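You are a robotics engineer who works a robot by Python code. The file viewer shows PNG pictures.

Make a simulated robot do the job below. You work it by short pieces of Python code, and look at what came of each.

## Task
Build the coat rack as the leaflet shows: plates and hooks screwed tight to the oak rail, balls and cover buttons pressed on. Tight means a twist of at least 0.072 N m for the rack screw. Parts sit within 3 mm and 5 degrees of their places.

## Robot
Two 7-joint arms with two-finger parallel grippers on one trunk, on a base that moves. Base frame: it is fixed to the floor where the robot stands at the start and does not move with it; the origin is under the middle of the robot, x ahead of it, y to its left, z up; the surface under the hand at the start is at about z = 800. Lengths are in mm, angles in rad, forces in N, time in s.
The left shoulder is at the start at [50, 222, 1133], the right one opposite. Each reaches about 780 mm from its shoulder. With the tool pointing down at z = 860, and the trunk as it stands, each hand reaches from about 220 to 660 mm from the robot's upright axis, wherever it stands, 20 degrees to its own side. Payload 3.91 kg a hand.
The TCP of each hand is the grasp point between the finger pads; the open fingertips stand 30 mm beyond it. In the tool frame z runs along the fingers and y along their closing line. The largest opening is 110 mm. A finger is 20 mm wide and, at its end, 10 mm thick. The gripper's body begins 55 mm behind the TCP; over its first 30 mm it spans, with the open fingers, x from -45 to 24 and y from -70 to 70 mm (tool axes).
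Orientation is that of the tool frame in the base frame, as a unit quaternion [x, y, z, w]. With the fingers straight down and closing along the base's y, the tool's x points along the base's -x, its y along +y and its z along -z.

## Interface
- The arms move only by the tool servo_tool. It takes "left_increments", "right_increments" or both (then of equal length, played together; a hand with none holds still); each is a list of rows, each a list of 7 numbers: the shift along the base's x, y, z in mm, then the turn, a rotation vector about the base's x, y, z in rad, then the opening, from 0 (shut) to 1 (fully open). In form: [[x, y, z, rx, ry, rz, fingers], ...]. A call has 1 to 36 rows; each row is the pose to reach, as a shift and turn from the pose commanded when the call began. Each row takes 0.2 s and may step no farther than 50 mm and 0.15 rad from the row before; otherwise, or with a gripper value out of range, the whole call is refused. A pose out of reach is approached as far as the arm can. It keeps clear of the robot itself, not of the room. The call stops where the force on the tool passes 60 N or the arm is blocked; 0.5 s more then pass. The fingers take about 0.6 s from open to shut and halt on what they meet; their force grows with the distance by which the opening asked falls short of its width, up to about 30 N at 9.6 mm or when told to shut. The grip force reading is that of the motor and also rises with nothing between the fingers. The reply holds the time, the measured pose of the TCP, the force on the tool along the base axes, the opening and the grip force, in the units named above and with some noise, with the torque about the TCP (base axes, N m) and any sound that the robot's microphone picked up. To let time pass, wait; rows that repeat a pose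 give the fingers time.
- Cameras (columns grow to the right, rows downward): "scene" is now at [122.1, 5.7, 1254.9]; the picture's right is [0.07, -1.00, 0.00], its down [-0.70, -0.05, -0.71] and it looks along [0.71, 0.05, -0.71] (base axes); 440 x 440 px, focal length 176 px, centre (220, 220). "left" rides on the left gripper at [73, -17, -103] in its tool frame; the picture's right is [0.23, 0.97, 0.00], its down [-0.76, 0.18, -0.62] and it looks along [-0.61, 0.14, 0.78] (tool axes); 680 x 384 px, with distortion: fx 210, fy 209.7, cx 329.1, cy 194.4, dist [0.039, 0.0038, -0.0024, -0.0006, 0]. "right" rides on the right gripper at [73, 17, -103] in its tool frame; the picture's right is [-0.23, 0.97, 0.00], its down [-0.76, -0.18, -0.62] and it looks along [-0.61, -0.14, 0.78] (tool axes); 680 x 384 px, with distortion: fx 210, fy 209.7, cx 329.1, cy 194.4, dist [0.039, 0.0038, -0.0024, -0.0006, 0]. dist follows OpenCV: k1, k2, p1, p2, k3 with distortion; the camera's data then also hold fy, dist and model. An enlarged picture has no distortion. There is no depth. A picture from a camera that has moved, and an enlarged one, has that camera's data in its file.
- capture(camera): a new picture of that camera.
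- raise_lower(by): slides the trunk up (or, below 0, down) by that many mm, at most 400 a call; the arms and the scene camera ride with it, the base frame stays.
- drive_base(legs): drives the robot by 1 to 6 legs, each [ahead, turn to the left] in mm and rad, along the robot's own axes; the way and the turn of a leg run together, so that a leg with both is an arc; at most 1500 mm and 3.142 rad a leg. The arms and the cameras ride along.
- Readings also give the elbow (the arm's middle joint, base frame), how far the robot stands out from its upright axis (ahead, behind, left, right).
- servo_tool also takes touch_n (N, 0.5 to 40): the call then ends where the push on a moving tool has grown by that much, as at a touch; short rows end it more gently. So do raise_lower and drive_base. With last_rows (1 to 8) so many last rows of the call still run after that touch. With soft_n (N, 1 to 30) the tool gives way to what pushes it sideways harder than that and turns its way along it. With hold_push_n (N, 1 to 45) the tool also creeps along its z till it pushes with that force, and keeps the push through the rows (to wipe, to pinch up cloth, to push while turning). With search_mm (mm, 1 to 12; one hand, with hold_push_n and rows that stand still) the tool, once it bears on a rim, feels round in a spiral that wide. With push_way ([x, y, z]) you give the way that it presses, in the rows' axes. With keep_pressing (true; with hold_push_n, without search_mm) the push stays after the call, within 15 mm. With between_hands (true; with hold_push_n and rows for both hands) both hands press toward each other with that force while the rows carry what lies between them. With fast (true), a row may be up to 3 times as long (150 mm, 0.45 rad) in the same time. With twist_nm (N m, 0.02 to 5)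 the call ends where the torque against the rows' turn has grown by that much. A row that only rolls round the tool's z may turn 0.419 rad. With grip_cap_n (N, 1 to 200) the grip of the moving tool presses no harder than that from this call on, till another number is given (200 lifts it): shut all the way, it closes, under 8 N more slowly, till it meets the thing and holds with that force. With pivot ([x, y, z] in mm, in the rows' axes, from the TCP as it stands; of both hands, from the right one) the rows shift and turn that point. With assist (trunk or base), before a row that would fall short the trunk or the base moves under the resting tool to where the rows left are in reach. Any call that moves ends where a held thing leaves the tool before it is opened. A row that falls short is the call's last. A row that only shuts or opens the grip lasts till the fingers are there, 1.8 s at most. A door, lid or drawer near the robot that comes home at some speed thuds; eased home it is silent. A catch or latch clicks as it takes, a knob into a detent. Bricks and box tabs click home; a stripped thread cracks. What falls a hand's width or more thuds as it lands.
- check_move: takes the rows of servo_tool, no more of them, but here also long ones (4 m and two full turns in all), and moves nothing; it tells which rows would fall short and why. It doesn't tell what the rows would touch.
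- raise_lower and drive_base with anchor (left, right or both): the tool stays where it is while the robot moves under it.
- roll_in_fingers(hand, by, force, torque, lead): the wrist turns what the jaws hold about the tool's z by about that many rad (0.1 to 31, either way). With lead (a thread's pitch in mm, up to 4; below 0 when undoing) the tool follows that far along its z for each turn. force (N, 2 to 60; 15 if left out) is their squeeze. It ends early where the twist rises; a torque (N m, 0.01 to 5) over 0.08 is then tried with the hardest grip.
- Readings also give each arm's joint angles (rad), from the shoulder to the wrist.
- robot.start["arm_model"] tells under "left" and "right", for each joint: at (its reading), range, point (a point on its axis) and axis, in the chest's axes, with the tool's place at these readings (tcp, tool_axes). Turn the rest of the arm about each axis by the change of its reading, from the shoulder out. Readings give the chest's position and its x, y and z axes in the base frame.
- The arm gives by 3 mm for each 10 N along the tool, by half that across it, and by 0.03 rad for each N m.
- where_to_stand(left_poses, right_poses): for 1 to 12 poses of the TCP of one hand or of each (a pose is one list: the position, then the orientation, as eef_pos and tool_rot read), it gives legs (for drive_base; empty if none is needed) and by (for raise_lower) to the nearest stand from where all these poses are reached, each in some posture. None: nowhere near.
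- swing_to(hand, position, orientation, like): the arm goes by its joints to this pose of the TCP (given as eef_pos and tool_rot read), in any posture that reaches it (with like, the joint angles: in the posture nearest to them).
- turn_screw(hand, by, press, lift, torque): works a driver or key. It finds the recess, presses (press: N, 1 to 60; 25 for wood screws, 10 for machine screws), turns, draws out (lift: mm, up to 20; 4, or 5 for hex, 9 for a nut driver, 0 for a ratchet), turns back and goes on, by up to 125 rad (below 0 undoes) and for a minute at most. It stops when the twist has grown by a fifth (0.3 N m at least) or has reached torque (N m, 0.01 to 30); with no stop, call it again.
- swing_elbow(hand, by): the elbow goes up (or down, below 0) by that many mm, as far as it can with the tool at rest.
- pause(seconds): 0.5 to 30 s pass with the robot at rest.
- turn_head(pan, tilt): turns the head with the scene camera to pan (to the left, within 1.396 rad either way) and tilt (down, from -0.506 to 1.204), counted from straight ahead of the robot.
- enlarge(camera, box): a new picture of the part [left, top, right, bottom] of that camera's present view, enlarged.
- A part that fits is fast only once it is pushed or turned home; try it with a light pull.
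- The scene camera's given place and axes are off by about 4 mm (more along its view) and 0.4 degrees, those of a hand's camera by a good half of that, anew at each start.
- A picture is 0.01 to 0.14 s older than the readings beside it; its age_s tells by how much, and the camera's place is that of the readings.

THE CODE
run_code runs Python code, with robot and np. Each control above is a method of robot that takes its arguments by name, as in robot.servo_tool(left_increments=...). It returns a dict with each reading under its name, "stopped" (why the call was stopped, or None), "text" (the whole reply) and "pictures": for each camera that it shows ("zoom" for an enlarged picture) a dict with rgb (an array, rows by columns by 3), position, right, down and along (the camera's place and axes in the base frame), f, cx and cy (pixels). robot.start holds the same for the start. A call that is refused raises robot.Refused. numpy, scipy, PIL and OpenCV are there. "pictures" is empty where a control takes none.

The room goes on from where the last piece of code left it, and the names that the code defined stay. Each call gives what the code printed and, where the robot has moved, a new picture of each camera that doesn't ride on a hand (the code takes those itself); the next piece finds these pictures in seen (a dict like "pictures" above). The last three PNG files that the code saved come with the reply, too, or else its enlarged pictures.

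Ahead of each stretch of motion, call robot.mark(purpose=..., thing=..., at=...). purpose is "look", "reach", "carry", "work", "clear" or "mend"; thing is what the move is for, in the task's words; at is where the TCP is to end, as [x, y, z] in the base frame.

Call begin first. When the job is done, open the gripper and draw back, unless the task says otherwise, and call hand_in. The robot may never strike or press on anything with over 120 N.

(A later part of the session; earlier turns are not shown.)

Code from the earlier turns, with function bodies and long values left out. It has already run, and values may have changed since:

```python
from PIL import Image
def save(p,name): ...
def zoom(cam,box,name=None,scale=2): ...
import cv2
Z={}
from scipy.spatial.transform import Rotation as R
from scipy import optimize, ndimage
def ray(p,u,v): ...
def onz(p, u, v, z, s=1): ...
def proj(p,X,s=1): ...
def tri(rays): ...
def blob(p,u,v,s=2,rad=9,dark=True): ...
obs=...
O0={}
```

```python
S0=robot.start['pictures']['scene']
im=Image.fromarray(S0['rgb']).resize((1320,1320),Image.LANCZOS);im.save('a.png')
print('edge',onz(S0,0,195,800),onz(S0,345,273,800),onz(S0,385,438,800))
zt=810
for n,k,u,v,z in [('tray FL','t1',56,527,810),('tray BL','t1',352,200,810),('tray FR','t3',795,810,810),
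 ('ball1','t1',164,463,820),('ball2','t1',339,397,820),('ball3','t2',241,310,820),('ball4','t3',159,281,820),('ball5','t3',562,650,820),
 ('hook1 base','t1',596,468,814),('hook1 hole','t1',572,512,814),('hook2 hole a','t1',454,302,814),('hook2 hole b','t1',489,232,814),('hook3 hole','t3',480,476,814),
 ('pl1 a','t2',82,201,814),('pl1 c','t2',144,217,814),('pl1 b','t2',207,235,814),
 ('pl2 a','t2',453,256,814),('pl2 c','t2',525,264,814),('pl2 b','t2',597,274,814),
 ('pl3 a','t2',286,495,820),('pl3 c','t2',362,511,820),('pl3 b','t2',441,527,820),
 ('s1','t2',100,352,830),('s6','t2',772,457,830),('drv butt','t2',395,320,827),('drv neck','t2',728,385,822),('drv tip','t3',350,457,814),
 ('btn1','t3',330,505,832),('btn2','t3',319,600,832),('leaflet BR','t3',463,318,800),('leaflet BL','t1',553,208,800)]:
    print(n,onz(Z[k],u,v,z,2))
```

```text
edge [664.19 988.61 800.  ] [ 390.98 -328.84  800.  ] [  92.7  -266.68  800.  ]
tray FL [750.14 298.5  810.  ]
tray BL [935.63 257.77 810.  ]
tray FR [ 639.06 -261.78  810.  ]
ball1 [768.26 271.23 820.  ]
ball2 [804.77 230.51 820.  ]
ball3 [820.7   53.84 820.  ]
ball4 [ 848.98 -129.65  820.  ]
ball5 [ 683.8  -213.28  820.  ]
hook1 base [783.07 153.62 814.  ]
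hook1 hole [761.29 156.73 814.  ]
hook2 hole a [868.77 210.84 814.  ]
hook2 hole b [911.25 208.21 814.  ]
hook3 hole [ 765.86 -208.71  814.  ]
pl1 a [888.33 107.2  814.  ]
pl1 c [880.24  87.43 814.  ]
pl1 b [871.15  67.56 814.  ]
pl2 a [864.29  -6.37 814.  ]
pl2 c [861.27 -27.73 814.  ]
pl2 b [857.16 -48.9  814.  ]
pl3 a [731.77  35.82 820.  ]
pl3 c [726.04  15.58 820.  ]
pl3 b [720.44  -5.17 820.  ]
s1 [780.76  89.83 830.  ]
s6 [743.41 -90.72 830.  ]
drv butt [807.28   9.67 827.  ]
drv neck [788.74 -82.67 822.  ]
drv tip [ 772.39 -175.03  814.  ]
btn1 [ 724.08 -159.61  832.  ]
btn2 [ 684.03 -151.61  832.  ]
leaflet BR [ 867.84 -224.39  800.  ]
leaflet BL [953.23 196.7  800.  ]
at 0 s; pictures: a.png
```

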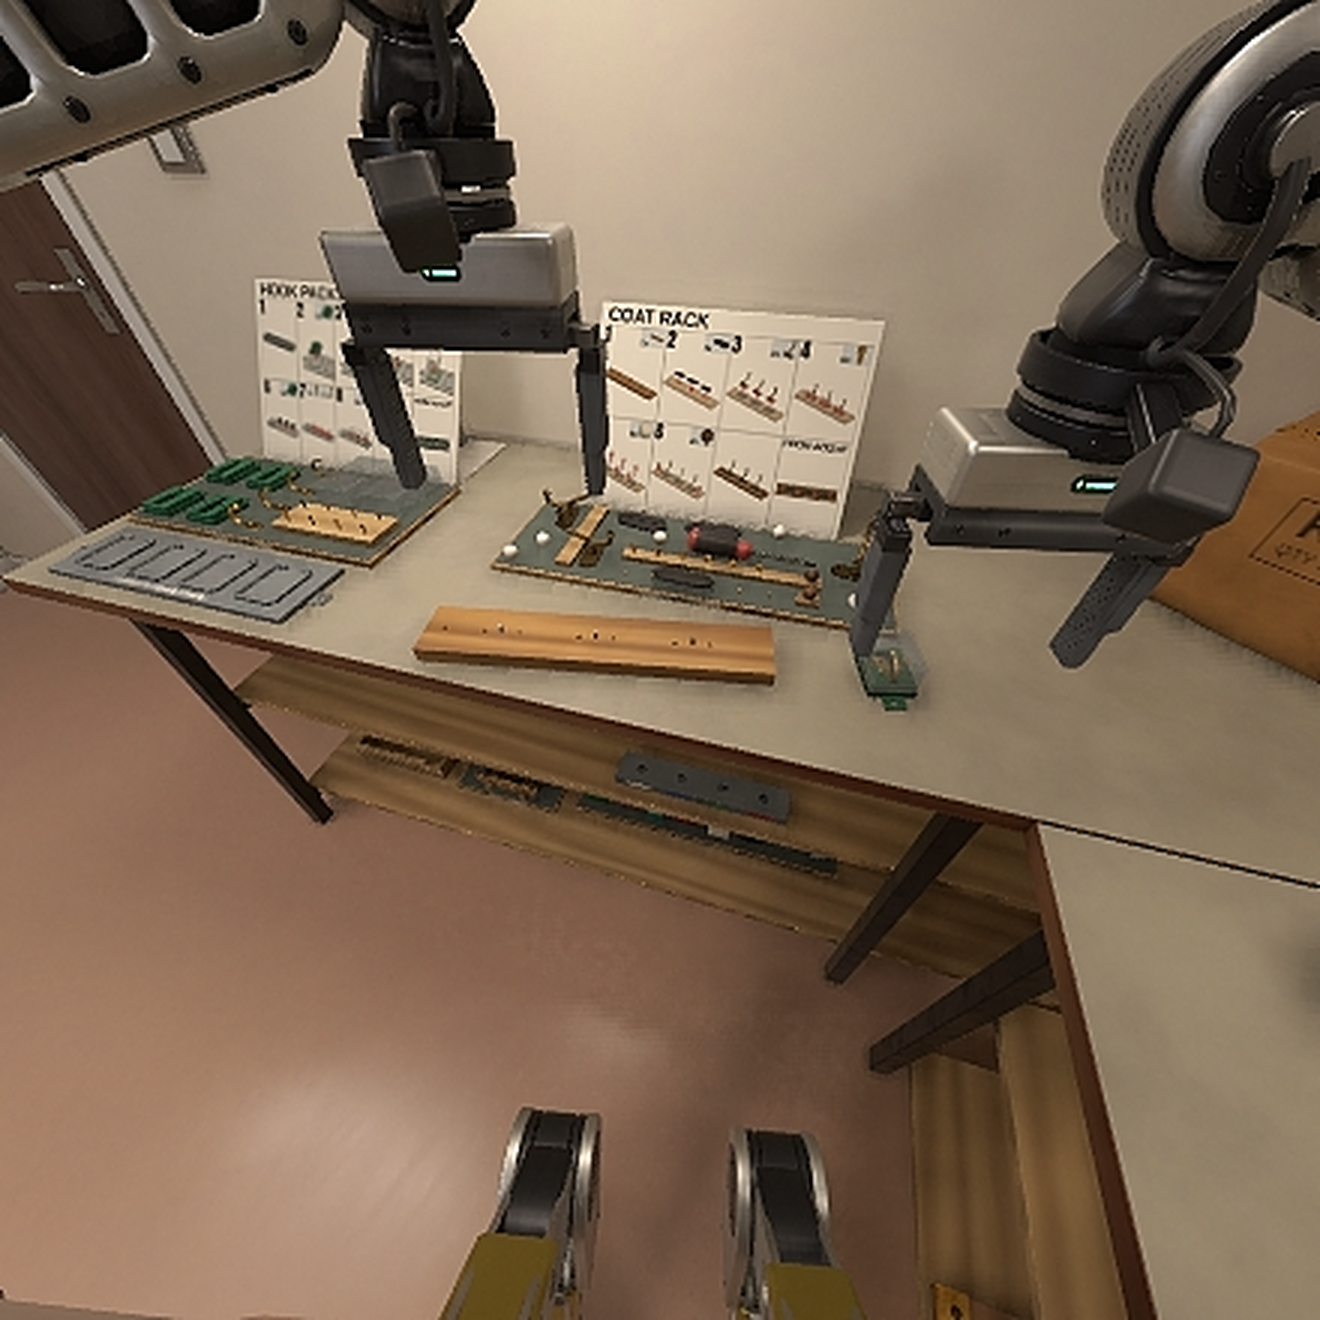

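```python
BR=onz(Z['t3'],463,318,800,2);BL=onz(Z['t1'],553,208,800,2)
e=(BL-BR)/np.linalg.norm(BL-BR);print('edge dir',e,np.degrees(np.arctan2(e[0],e[1])),np.linalg.norm(BL-BR))
for nm,B,uv in [('TR',BR,(885/3,322/3)),('TL',BL,(603/3,302/3))]:
    o,d=ray(S0,*uv);t=((B-o)@e)/(d@e);X=o+t*d;print(nm,X,X-B)
th=np.radians(-11.7);U=np.array([np.cos(th),np.sin(th),0]);W=np.array([-np.sin(th),np.cos(th),0])
print('u of leaflet',BR@U,BL@U)
for nm,u,v in [('leg mid',833,980),('leg r',880,1072),('leg l',325,820)]:
    X=onz(S0,u,v,0,3);print(nm,X,X@U,X@W)
def Rdown(yaw=0.0):
    return R.from_euler('z',yaw)*R.from_quat([0,1,0,0])
def pose(p,Rm): return list(map(float,p))+list(map(float,Rm.as_quat()))
Lp=[pose([880,87,845],Rdown(np.radians(-24+90))),pose([890,209,860],Rdown(0)),pose([594,230,850],Rdown(0)),pose([768,271,845],Rdown(0))]
Rp=[pose([861,-28,845],Rdown(np.radians(-10+90))),pose([849,-130,845],Rdown(0)),pose([583,-73,850],Rdown(0)),pose([766,-229,860],Rdown(0))]
print(robot.where_to_stand(left_poses=Lp,right_poses=Rp))
print(robot.where_to_stand(left_poses=Lp))
print(robot.where_to_stand(right_poses=Rp))
```

```text
edge dir [0.2  0.98 0.  ] 11.46305220794477 429.6597421483808
TR [1014.43 -254.11 1066.65] [146.59 -29.72 266.65]
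TL [1109.24  165.06 1067.39] [156.01 -31.64 267.39]
u of leaflet 895.3125150138113 893.5356539969958
leg mid [ 455.39 -334.96    0.  ] 513.8520128446524 -235.65127987385011
leg r [ 306.29 -398.66    0.  ] 380.7705943404462 -328.26828992687376
leg l [733.95 917.19   0.  ] 532.7077330273715 1046.9708581019445
{'stopped': None, 'text': 'legs: None\nby: None', 'legs': None, 'by': None, 'pictures': {}}
{'stopped': None, 'text': 'legs: [[225.0, 0.0], [0.0, -1.047]]\nby: 0.0', 'legs': [[225.0, 0.0], [0.0, -1.047]], 'by': 0.0, 'pictures': {}}
{'stopped': None, 'text': 'legs: [[0.0, 0.644], [375.0, 0.0], [0.0, -0.382]]\nby: 0.0', 'legs': [[0.0, 0.644], [375.0, 0.0], [0.0, -0.382]], 'by': 0.0, 'pictures': {}}
at 0 s; pictures: scene
```

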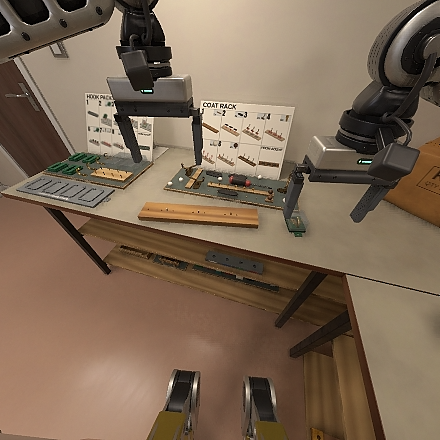

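```python
robot.mark(purpose="look",thing="side table next to the base",at=[369.6,-161.2,1052.7])
r=robot.turn_head(pan=-1.2,tilt=1.2)
print(r['text'])
S1=robot.capture(camera='scene')['pictures']['scene']
Image.fromarray(S1['rgb']).resize((1100,1100),Image.LANCZOS).save('a.png')
```

```text
clock: 1.9
left_eef_pos: [446.9, 128.1, 1109.7]
left_tool_rot: [0.001, 1.0, 0.0, 0.0]
left_wrist_force: [0.6, 0.0, -0.1]
left_wrist_torque: [-0.03, -0.02, 0.04]
left_gripper_width: 109.7
left_gripper_force: 0.0
left_joint angles: [1.899, 0.557, -1.475, 1.578, -1.281, 1.833, -2.068]
left_elbow: [298.2, 365.0, 1219.1]
right_eef_pos: [369.6, -161.2, 1052.7]
right_tool_rot: [0.001, 1.0, 0.0, 0.0]
right_wrist_force: [-0.6, 0.1, -0.3]
right_wrist_torque: [0.02, -0.02, -0.03]
right_gripper_width: 109.8
right_gripper_force: 0.0
right_joint angles: [1.628, 0.777, -1.246, 2.025, -1.367, 1.878, -1.854]
right_elbow: [275.7, -415.8, 1150.7]
trunk travel left (down, up): [-375.0, 107.0]
robot x, y, heading: [-0.9, 1.4, 0.001]
stands out: [494.0, 293.0, 427.0, 484.0]
chest position: [0.0, -0.4, 1133.6]
chest axes: [[1.0, 0.0, 0.0], [0.0, 1.0, 0.0], [0.0, 0.0, 1.0]]
head pan, tilt: [-1.201, 1.201]
at 2 s; pictures: scene, a.png
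```

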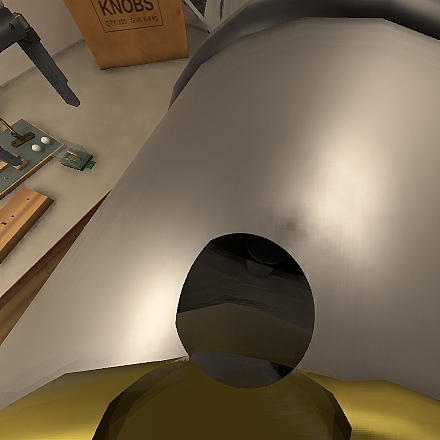

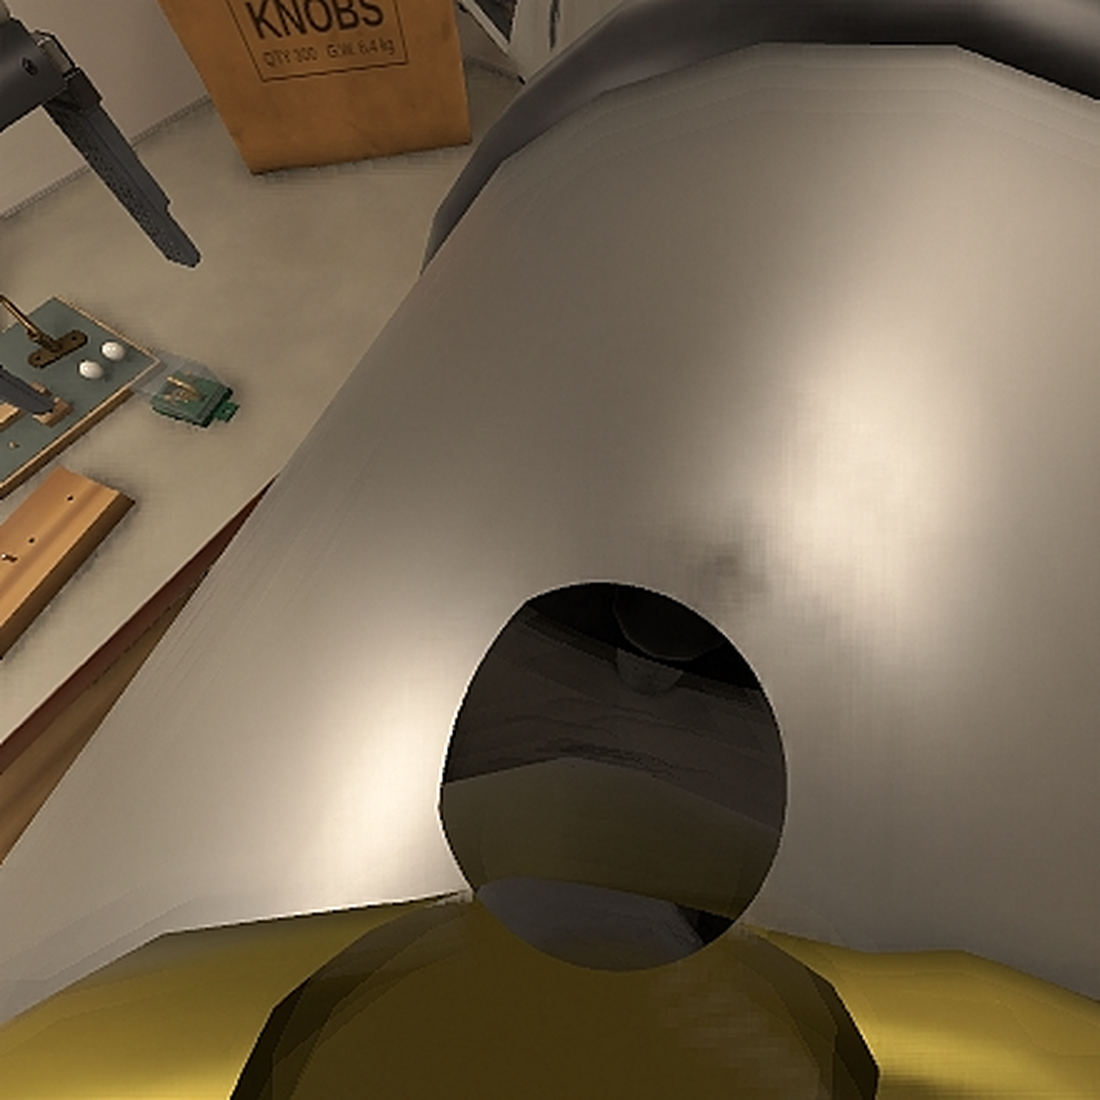

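```python
Z['s1a']=zoom('scene',[0,110,75,185],'b.png')
robot.mark(purpose="look",thing="bench and own base",at=[369.6,-161.2,1052.7])
r=robot.turn_head(pan=0.0,tilt=1.1)
S2=robot.capture(camera='scene')['pictures']['scene']
print(S2['position'],S2['along'],S1['position'])
Image.fromarray(S2['rgb']).resize((1320,1320),Image.LANCZOS).save('a.png')
```

```text
[ 103.6    0.1 1231.6] [ 0.45  0.   -0.89] [  60.3  -52.5 1225.5]
at 4 s; pictures: scene, b.png, a.png
```

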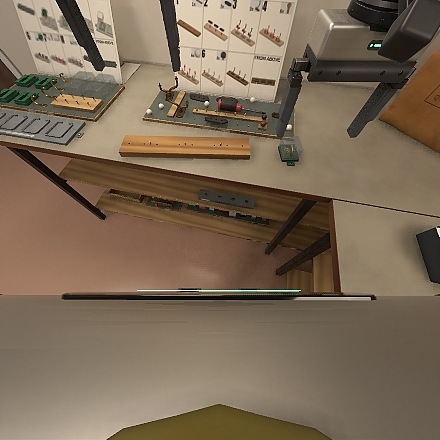

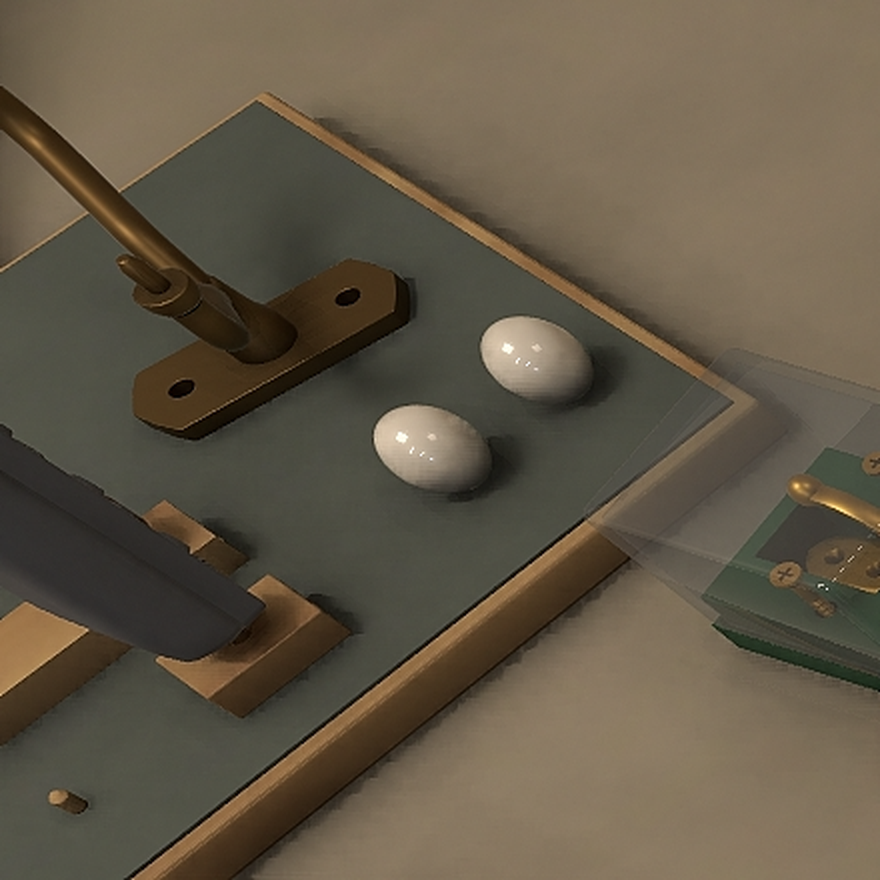

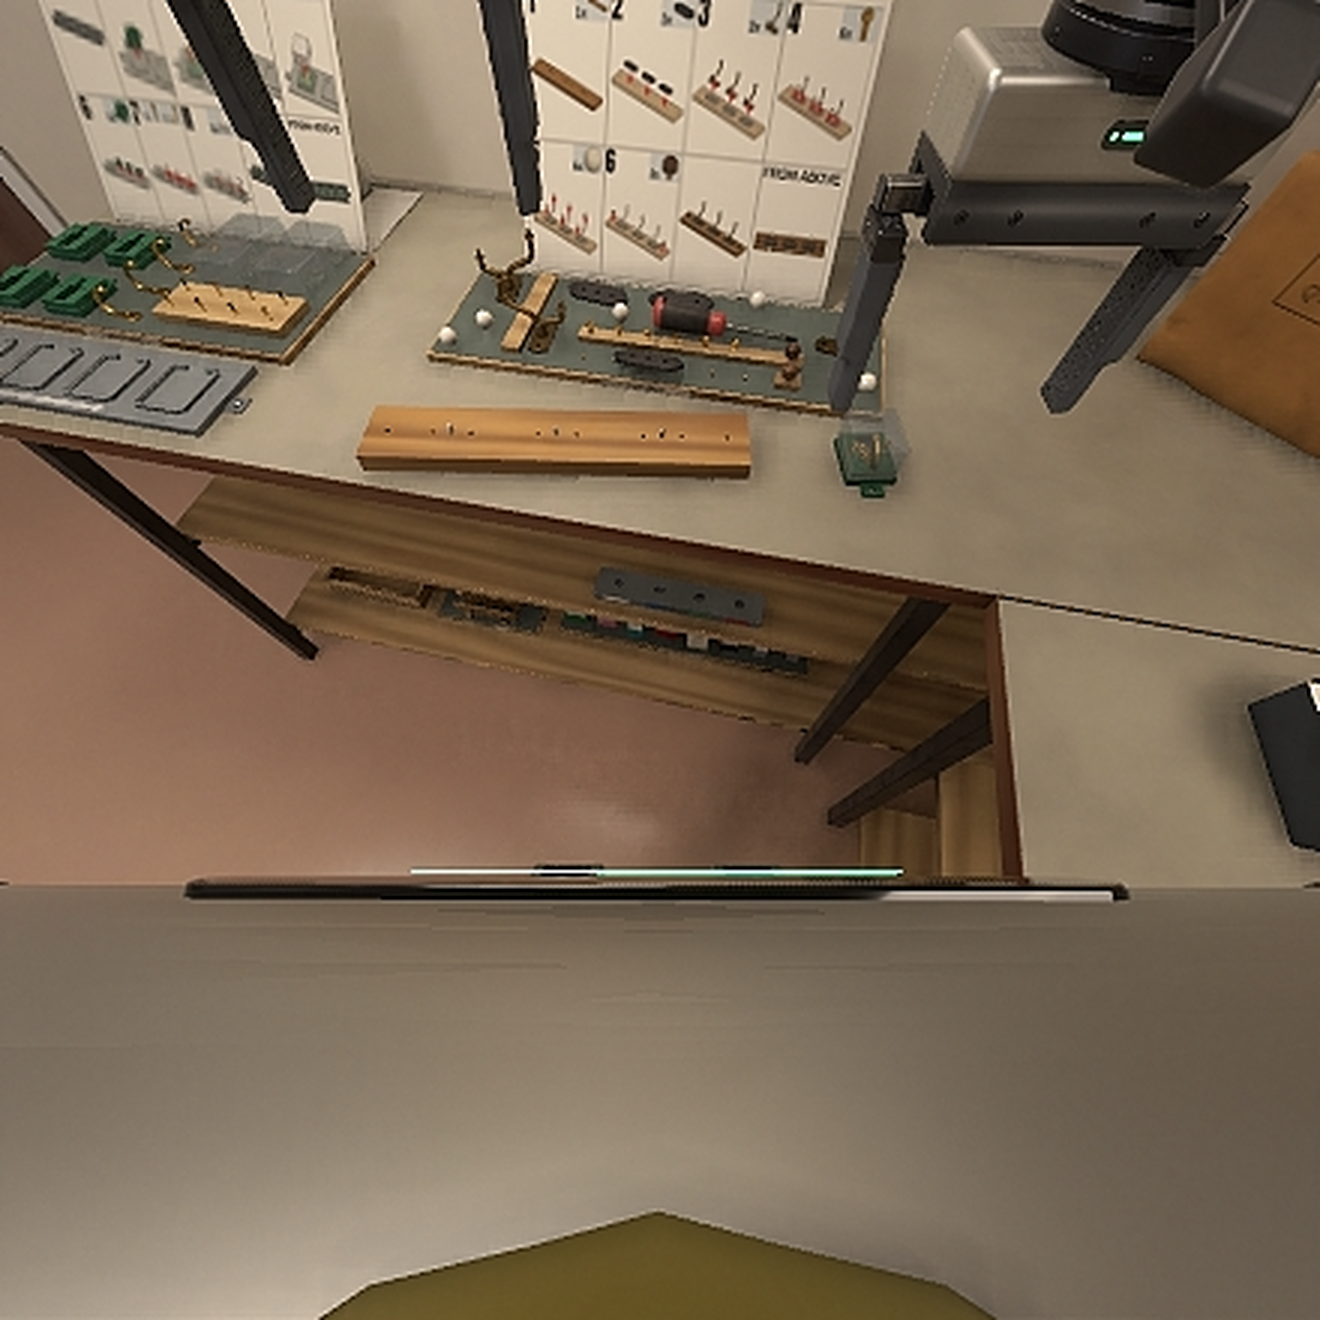

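```python
AM=robot.start['arm_model']
def rodr(a,t):
    K=np.array([[0,-a[2],a[1]],[a[2],0,-a[0]],[-a[1],a[0],0]])
    return np.eye(3)+np.sin(t)*K+(1-np.cos(t))*K@K
def fk(h,q,full=False):
    m=AM[h];Rm=np.eye(3);t=np.zeros(3);pts=[];axs=[]
    for i in range(7):
        a=np.array(m['axis'][i]);a=a/np.linalg.norm(a);p=np.array(m['point'][i])
        pts.append(Rm@p+t);axs.append(Rm@a)
        Ri=rodr(a,q[i]-m['at'][i]);ti=p-Ri@p
        t=Rm@ti+t;Rm=Rm@Ri
    P=Rm@np.array(m['tcp'])+t;T=Rm@np.array(m['tool_axes']).T
    return (P,T,np.array(pts),np.array(axs)) if full else (P,T)
def ik(h,P,T,q0=None,it=150):
    m=AM[h];q=np.array(m['at'] if q0 is None else q0,float);lo,hi=np.array(m['range']).T
    for _ in range(it):
        p,t,pts,axs=fk(h,q,True)
        e=np.r_[(P-p)/300,R.from_matrix(T@t.T).as_rotvec()]
        if np.abs(e).max()<1e-4:break
        J=np.vstack([np.cross(axs,p-pts).T/300,axs.T])
        dq=J.T@np.linalg.solve(J@J.T+1e-3*np.eye(6),e)
        dq*=min(1,0.2/np.abs(dq).max());q=np.clip(q+dq,lo+.02,hi-.02)
    return q,np.linalg.norm(e[:3])*300,np.linalg.norm(e[3:])
def tochest(P,Rm,base,cz=1133.6):
    Rb=R.from_euler('z',base[2]);return Rb.inv().apply(np.array(P,float)-[base[0],base[1],cz]),(Rb.inv()*Rm).as_matrix()
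tg=[('pl1','left',[880,87,842],66),('pl2','left',[861,-28,842],80),('pl2','right',[861,-28,842],-100),('pl3','left',[726,16,848],75),('hook2','left',[890,209,845],87),('hook1','left',[783,154,845],-98),('hook3','right',[762,-229,845],-10),
('ball4','right',[849,-130,845],-10),('ball3','left',[821,54,845],-10),('A','left',[594,229,852],88),('B','left',[591,113,852],88),('C','left',[588,-2,852],88),('C','right',[588,-2,852],-92),('B','right',[591,113,852],-92),('A','right',[594,229,852],-92),('A drv','left',[594,250,1000],0),('C drv','left',[588,-22,1000],0),('E0','left',[596,301,860],0),('E1','right',[585,-73,860],0)]
for ub,wb,hd in [(270,200,-11.7),(280,170,-11.7),(280,140,-11.7)]:
    b=ub*U+wb*W;base=[b[0],b[1],np.radians(hd)];print(ub,wb,b)
    for n,h,P,yw in tg:
        q,ep,er=ik(h,*tochest(P,Rdown(np.radians(yw)),base))
        print('  ',n,h,q,round(ep,1),round(er,3))
```

```text
270 200 [304.95 141.09   0.  ]
   pl1 left [ 1.44  0.09 -1.73  0.78 -1.54  1.36 -1.09] 0.0 0.0
   pl2 left [ 1.38 -0.38 -1.73  0.05 -1.5   1.39 -1.03] 31.8 0.045
   pl2 right [ 1.35  0.03 -1.47  0.69 -1.79  1.46 -0.94] 0.0 0.0
   pl3 left [ 1.5   0.08 -1.8   1.39 -1.59  1.32 -0.32] 0.0 0.0
   hook2 left [ 1.47  0.46 -1.74  1.1  -1.56  1.34 -0.77] 0.0 0.0
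   hook1 left [ 1.57  0.48 -1.9   1.58 -1.57  1.24 -2.98] 0.2 0.57
   hook3 right [ 1.28  0.75 -1.43  1.33 -1.76  1.46 -2.59] 0.0 0.0
   ball4 right [ 1.34  0.29 -1.45  0.84 -1.77  1.46 -2.62] 0.0 0.0
   ball3 left [ 1.44  0.12 -1.71  1.07 -1.61  1.37 -2.15] 0.0 0.0
   A left [ 1.49  0.81 -1.9   2.41 -1.91  1.36  0.24] 0.0 0.0
   B left [ 1.53  0.34 -1.88  2.14 -1.78  1.32  0.42] 0.0 0.0
   C left [ 1.55 -0.04 -1.86  1.74 -1.64  1.29  0.39] 0.0 0.0
   C right [ 1.24  0.59 -1.59  2.18 -1.91  1.57 -0.14] 0.0 0.0
   B right [ 1.28  0.17 -1.64  1.97 -1.88  1.58  0.06] 0.0 0.0
   A right [ 1.3  -0.22 -1.67  1.61 -1.83  1.54  0.11] 0.0 0.0
   A drv left [ 1.8   0.95 -1.53  2.49 -1.32  1.6  -1.39] 0.0 0.0
   C drv left [ 1.8  -0.06 -1.59  1.68 -1.34  1.51 -1.2 ] 0.0 0.0
   E0 left [ 1.43  1.17 -1.83  2.49 -1.93  1.39 -1.56] 6.6 0.02
   E1 right [ 1.23  0.85 -1.52  2.25 -1.88  1.55 -1.95] 0.0 0.0
280 170 [308.66 109.69   0.  ]
   pl1 left [ 1.45  0.22 -1.73  0.95 -1.56  1.35 -1.05] 0.0 0.0
   pl2 left [ 1.41 -0.25 -1.74  0.38 -1.51  1.38 -0.9 ] 0.0 0.0
   pl2 right [ 1.35 -0.03 -1.48  0.69 -1.79  1.46 -0.89] 0.0 0.0
   pl3 left [ 1.51  0.19 -1.81  1.52 -1.62  1.32 -0.29] 0.0 0.0
   hook2 left [ 1.47  0.56 -1.74  1.18 -1.57  1.33 -0.79] 0.0 0.0
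   hook1 left [ 1.61  0.57 -1.95  1.66 -1.57  1.21 -2.98] 0.2 0.586
   hook3 right [ 1.28  0.72 -1.44  1.4  -1.78  1.47 -2.49] 0.0 0.0
   ball4 right [ 1.34  0.26 -1.46  0.89 -1.78  1.47 -2.54] 0.0 0.0
   ball3 left [ 1.44  0.24 -1.71  1.21 -1.63  1.37 -2.12] 0.0 0.0
   A left [ 1.48  0.96 -1.91  2.47 -1.94  1.36  0.16] 0.0 0.0
   B left [ 1.52  0.45 -1.88  2.24 -1.82  1.34  0.42] 0.0 0.0
   C left [ 1.55  0.06 -1.86  1.87 -1.68  1.3   0.43] 0.0 0.0
   C right [ 1.25  0.48 -1.6   2.16 -1.91  1.58 -0.06] 0.0 0.0
   B right [ 1.28  0.07 -1.65  1.9  -1.87  1.57  0.11] 0.0 0.0
   A right [ 1.3  -0.33 -1.68  1.5  -1.82  1.53  0.11] 0.0 0.0
   A drv left [ 1.8   1.1  -1.52  2.49 -1.31  1.63 -1.48] 14.6 0.052
   C drv left [ 1.81  0.04 -1.58  1.82 -1.34  1.51 -1.16] 0.0 0.0
   E0 left [ 1.41  1.33 -1.84  2.49 -1.94  1.37 -1.68] 16.9 0.05
   E1 right [ 1.24  0.74 -1.55  2.25 -1.89  1.56 -1.84] 0.0 0.0
280 140 [302.57  80.31   0.  ]
   pl1 left [ 1.45  0.3  -1.73  1.   -1.56  1.35 -1.08] 0.0 0.0
   pl2 left [ 1.43 -0.09 -1.74  0.61 -1.52  1.37 -0.83] 0.0 0.0
   pl2 right [ 1.35 -0.16 -1.48  0.52 -1.78  1.44 -0.92] 0.0 0.0
   pl3 left [ 1.51  0.29 -1.81  1.6  -1.64  1.32 -0.31] 0.0 0.0
   hook2 left [ 1.47  0.62 -1.74  1.18 -1.56  1.33 -0.85] 0.0 0.0
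   hook1 left [ 1.62  0.65 -1.96  1.68 -1.57  1.2  -2.98] 0.2 0.644
   hook3 right [ 1.28  0.66 -1.45  1.4  -1.79  1.48 -2.43] 0.0 0.0
   ball4 right [ 1.35  0.18 -1.47  0.83 -1.78  1.47 -2.51] 0.0 0.0
   ball3 left [ 1.45  0.33 -1.71  1.27 -1.63  1.37 -2.15] 0.0 0.0
   A left [ 1.47  1.1  -1.91  2.49 -1.95  1.35  0.04] 0.0 0.0
   B left [ 1.51  0.58 -1.89  2.3  -1.85  1.35  0.36] 0.0 0.0
   C left [ 1.55  0.16 -1.87  1.96 -1.71  1.3   0.42] 0.0 0.0
   C right [ 1.26  0.37 -1.61  2.09 -1.9   1.58 -0.02] 0.0 0.0
   B right [ 1.29 -0.03 -1.66  1.8  -1.86  1.56  0.1 ] 0.0 0.0
   A right [ 1.2  -0.38 -1.61  1.35 -1.93  1.61  0.03] 22.1 0.043
   A drv left [ 1.79  1.25 -1.51  2.49 -1.31  1.66 -1.62] 16.0 0.059
   C drv left [ 1.81  0.14 -1.58  1.92 -1.35  1.51 -1.16] 0.0 0.0
   E0 left [ 1.41  1.47 -1.83  2.49 -1.93  1.35 -1.84] 10.1 0.03
   E1 right [ 1.26  0.63 -1.57  2.2  -1.89  1.57 -1.77] 0.0 0.0
at 4 s; pictures: none, as the robot has not moved
```

```python
robot.mark(purpose="reach",thing="coat rack parts on the bench",at=[765,182,1110])
r=robot.drive_base(legs=[[154,0.70],[120,0],[72,-0.904]])
print(r['text'])
last=r
```

```text
clock: 13.3
left_eef_pos: [767.3, 191.9, 1109.5]
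left_tool_rot: [0.092, 0.996, 0.0, 0.0]
left_wrist_force: [-0.1, 0.1, 0.3]
left_wrist_torque: [-0.01, 0.0, -0.03]
left_gripper_width: 109.7
left_gripper_force: 0.1
left_joint angles: [1.899, 0.559, -1.473, 1.578, -1.283, 1.833, -2.068]
left_elbow: [662.3, 450.4, 1219.3]
right_eef_pos: [638.3, -78.6, 1053.2]
right_tool_rot: [0.094, 0.996, 0.0, -0.001]
right_wrist_force: [0.2, 0.7, -0.7]
right_wrist_torque: [-0.02, 0.0, 0.0]
right_gripper_width: 109.8
right_gripper_force: 0.1
right_joint angles: [1.627, 0.777, -1.246, 2.025, -1.367, 1.878, -1.852]
right_elbow: [496.7, -309.9, 1153.8]
trunk travel left (down, up): [-375.0, 107.0]
robot x, y, heading: [304.7, 148.5, -0.187]
stands out: [494.0, 293.0, 427.0, 484.0]
chest position: [304.3, 147.6, 1133.2]
chest axes: [[0.9827, -0.1849, 0.0], [0.1849, 0.9827, 0.0], [0.0, 0.0, 1.0]]
head pan, tilt: [0.002, 1.1]
stops so far: 1
stopped in leg 3: the robot was blocked (the scanner: something stands in the base's way); the commanded pose is now the measured one
at 13 s; pictures: scene
```

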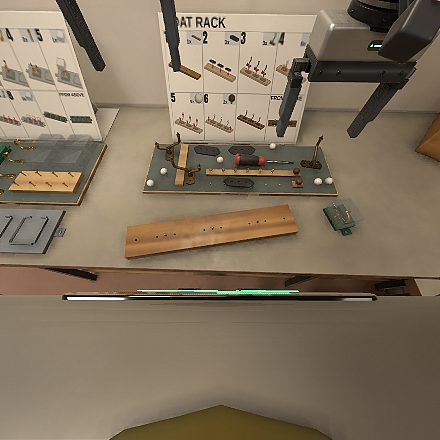

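```python
for k,box in {'u1':[138,128,208,198],'u2':[190,132,260,202],'u3':[232,132,302,202],'u4':[272,130,342,200],'v1':[120,200,190,270],'v2':[177,192,247,262],'v3':[232,185,302,255]}.items():
    Z[k]=zoom('scene',box,k+'.png',scale=2.5)
for k,n in zip(['u1','u2','u4'],'abc'):
    Image.open(k+'.png').save(n+'.png')
print(Z['u1']['position'])
```

```text
[ 405.4  128.7 1231.6]
at 13 s; pictures: a.png, b.png, c.png
```

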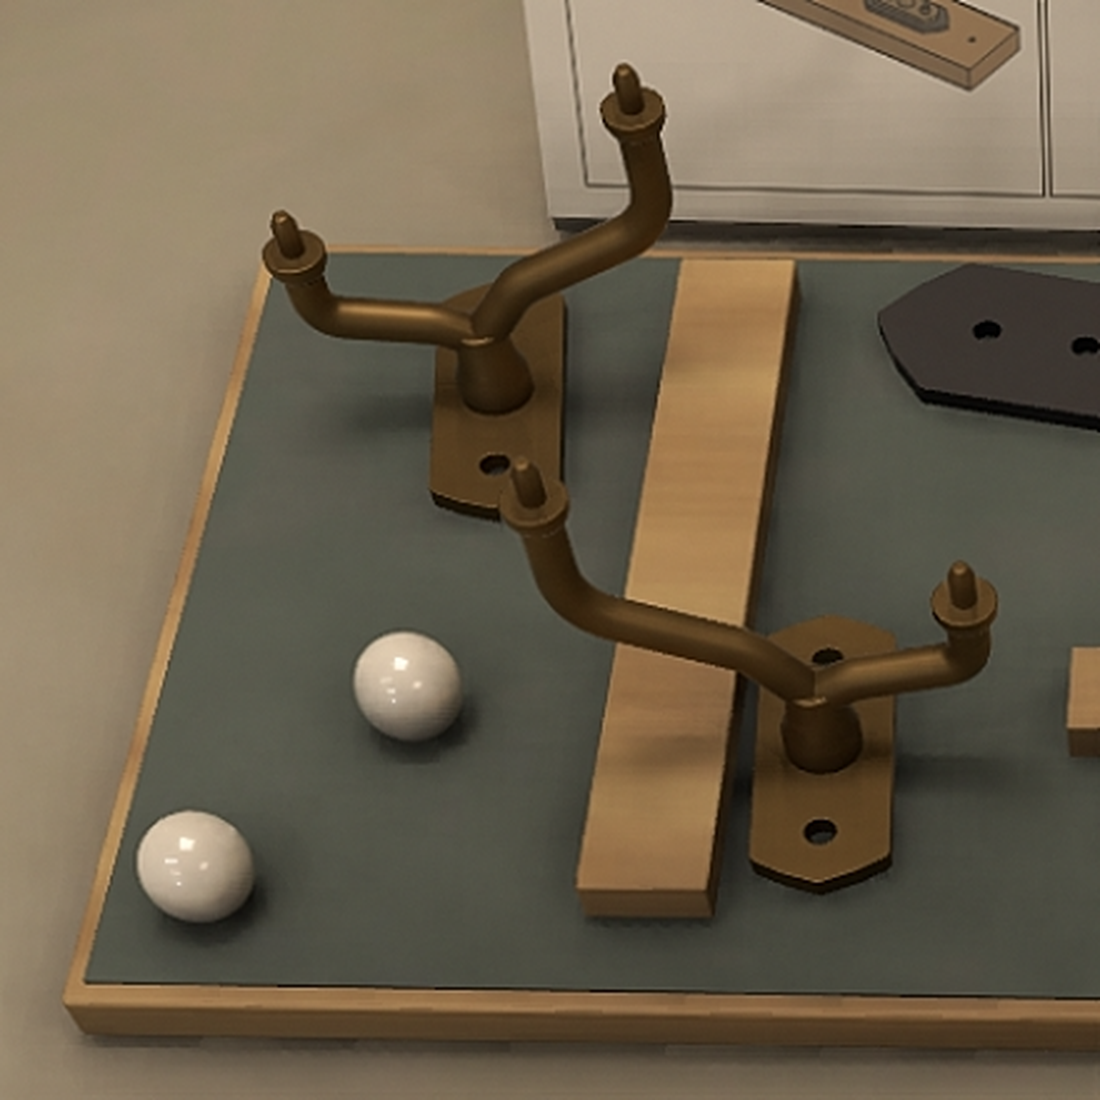

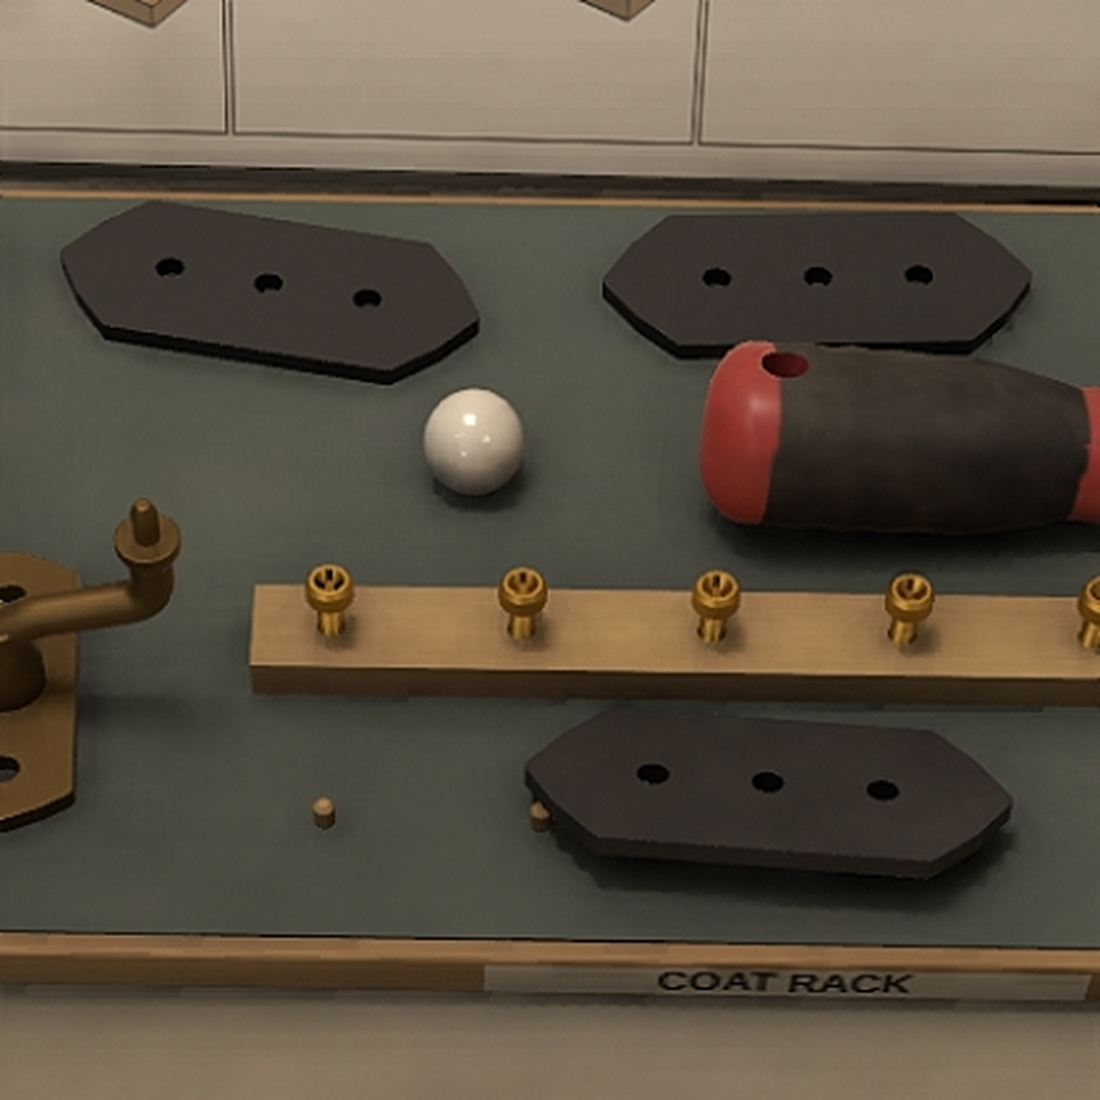

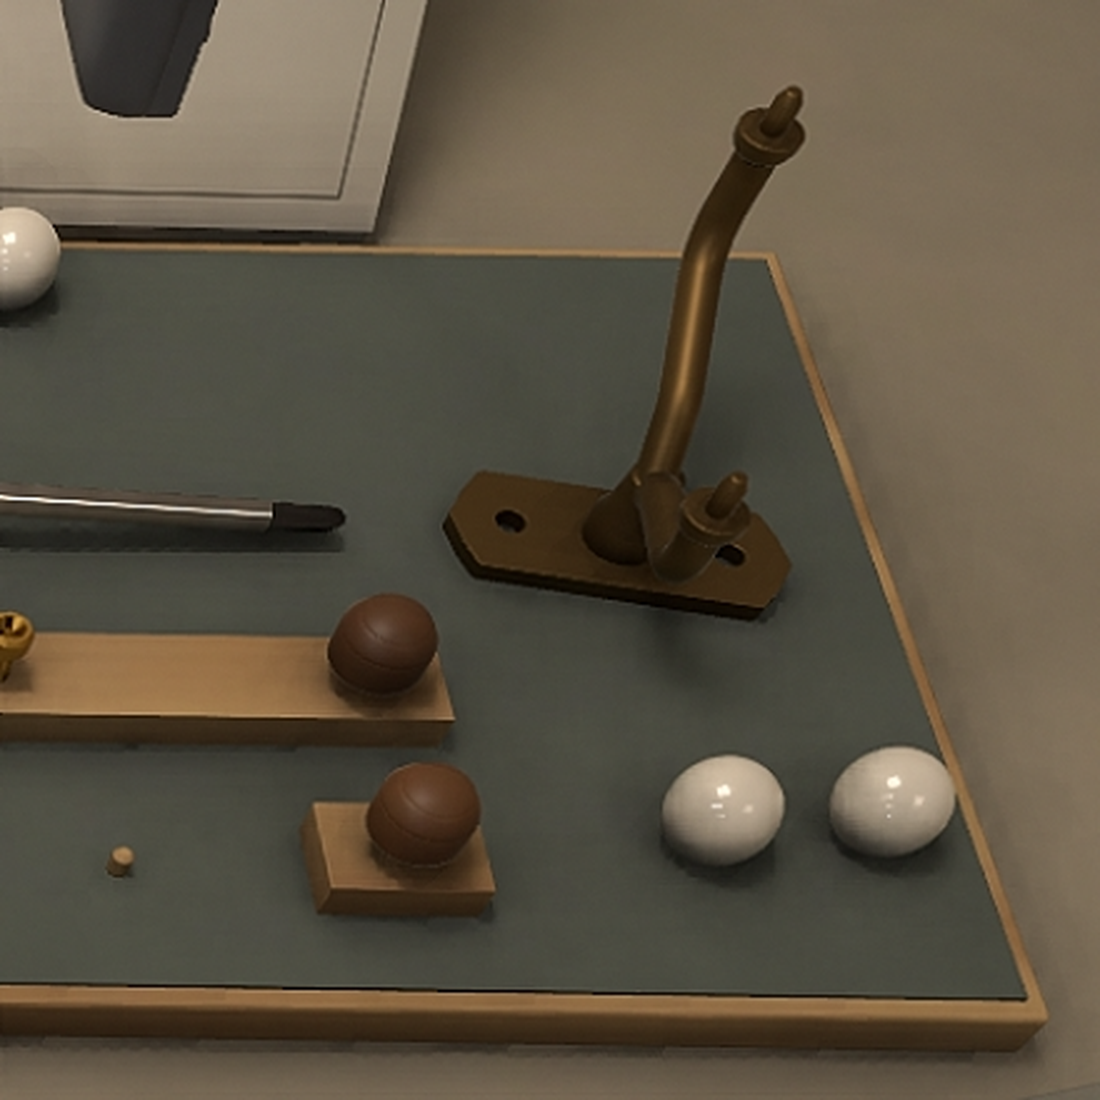

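```python
ims=[Image.open(k+'.png').resize((880,880),Image.LANCZOS) for k in ['v1','v2','v3','u3']]
M=Image.new('RGB',(1760,1760))
for i,im in enumerate(ims): M.paste(im,(880*(i%2),880*(i//2)))
M.save('a.png')
def cap(c,name=None,scale=2):
    r=robot.capture(camera=c);p=r['pictures'][c]
    if name:
        im=Image.fromarray(p['rgb']);im.resize((int(im.width*scale),int(im.height*scale)),Image.LANCZOS).save(name)
    return p
pl=cap('left','b.png');pr=cap('right','c.png')
rr=robot.capture(camera='left');print(rr.keys());print(rr['text'])
```

```text
dict_keys(['stopped', 'text', 'taken', 'pictures'])
taken
at 13 s; pictures: a.png, b.png, c.png
```

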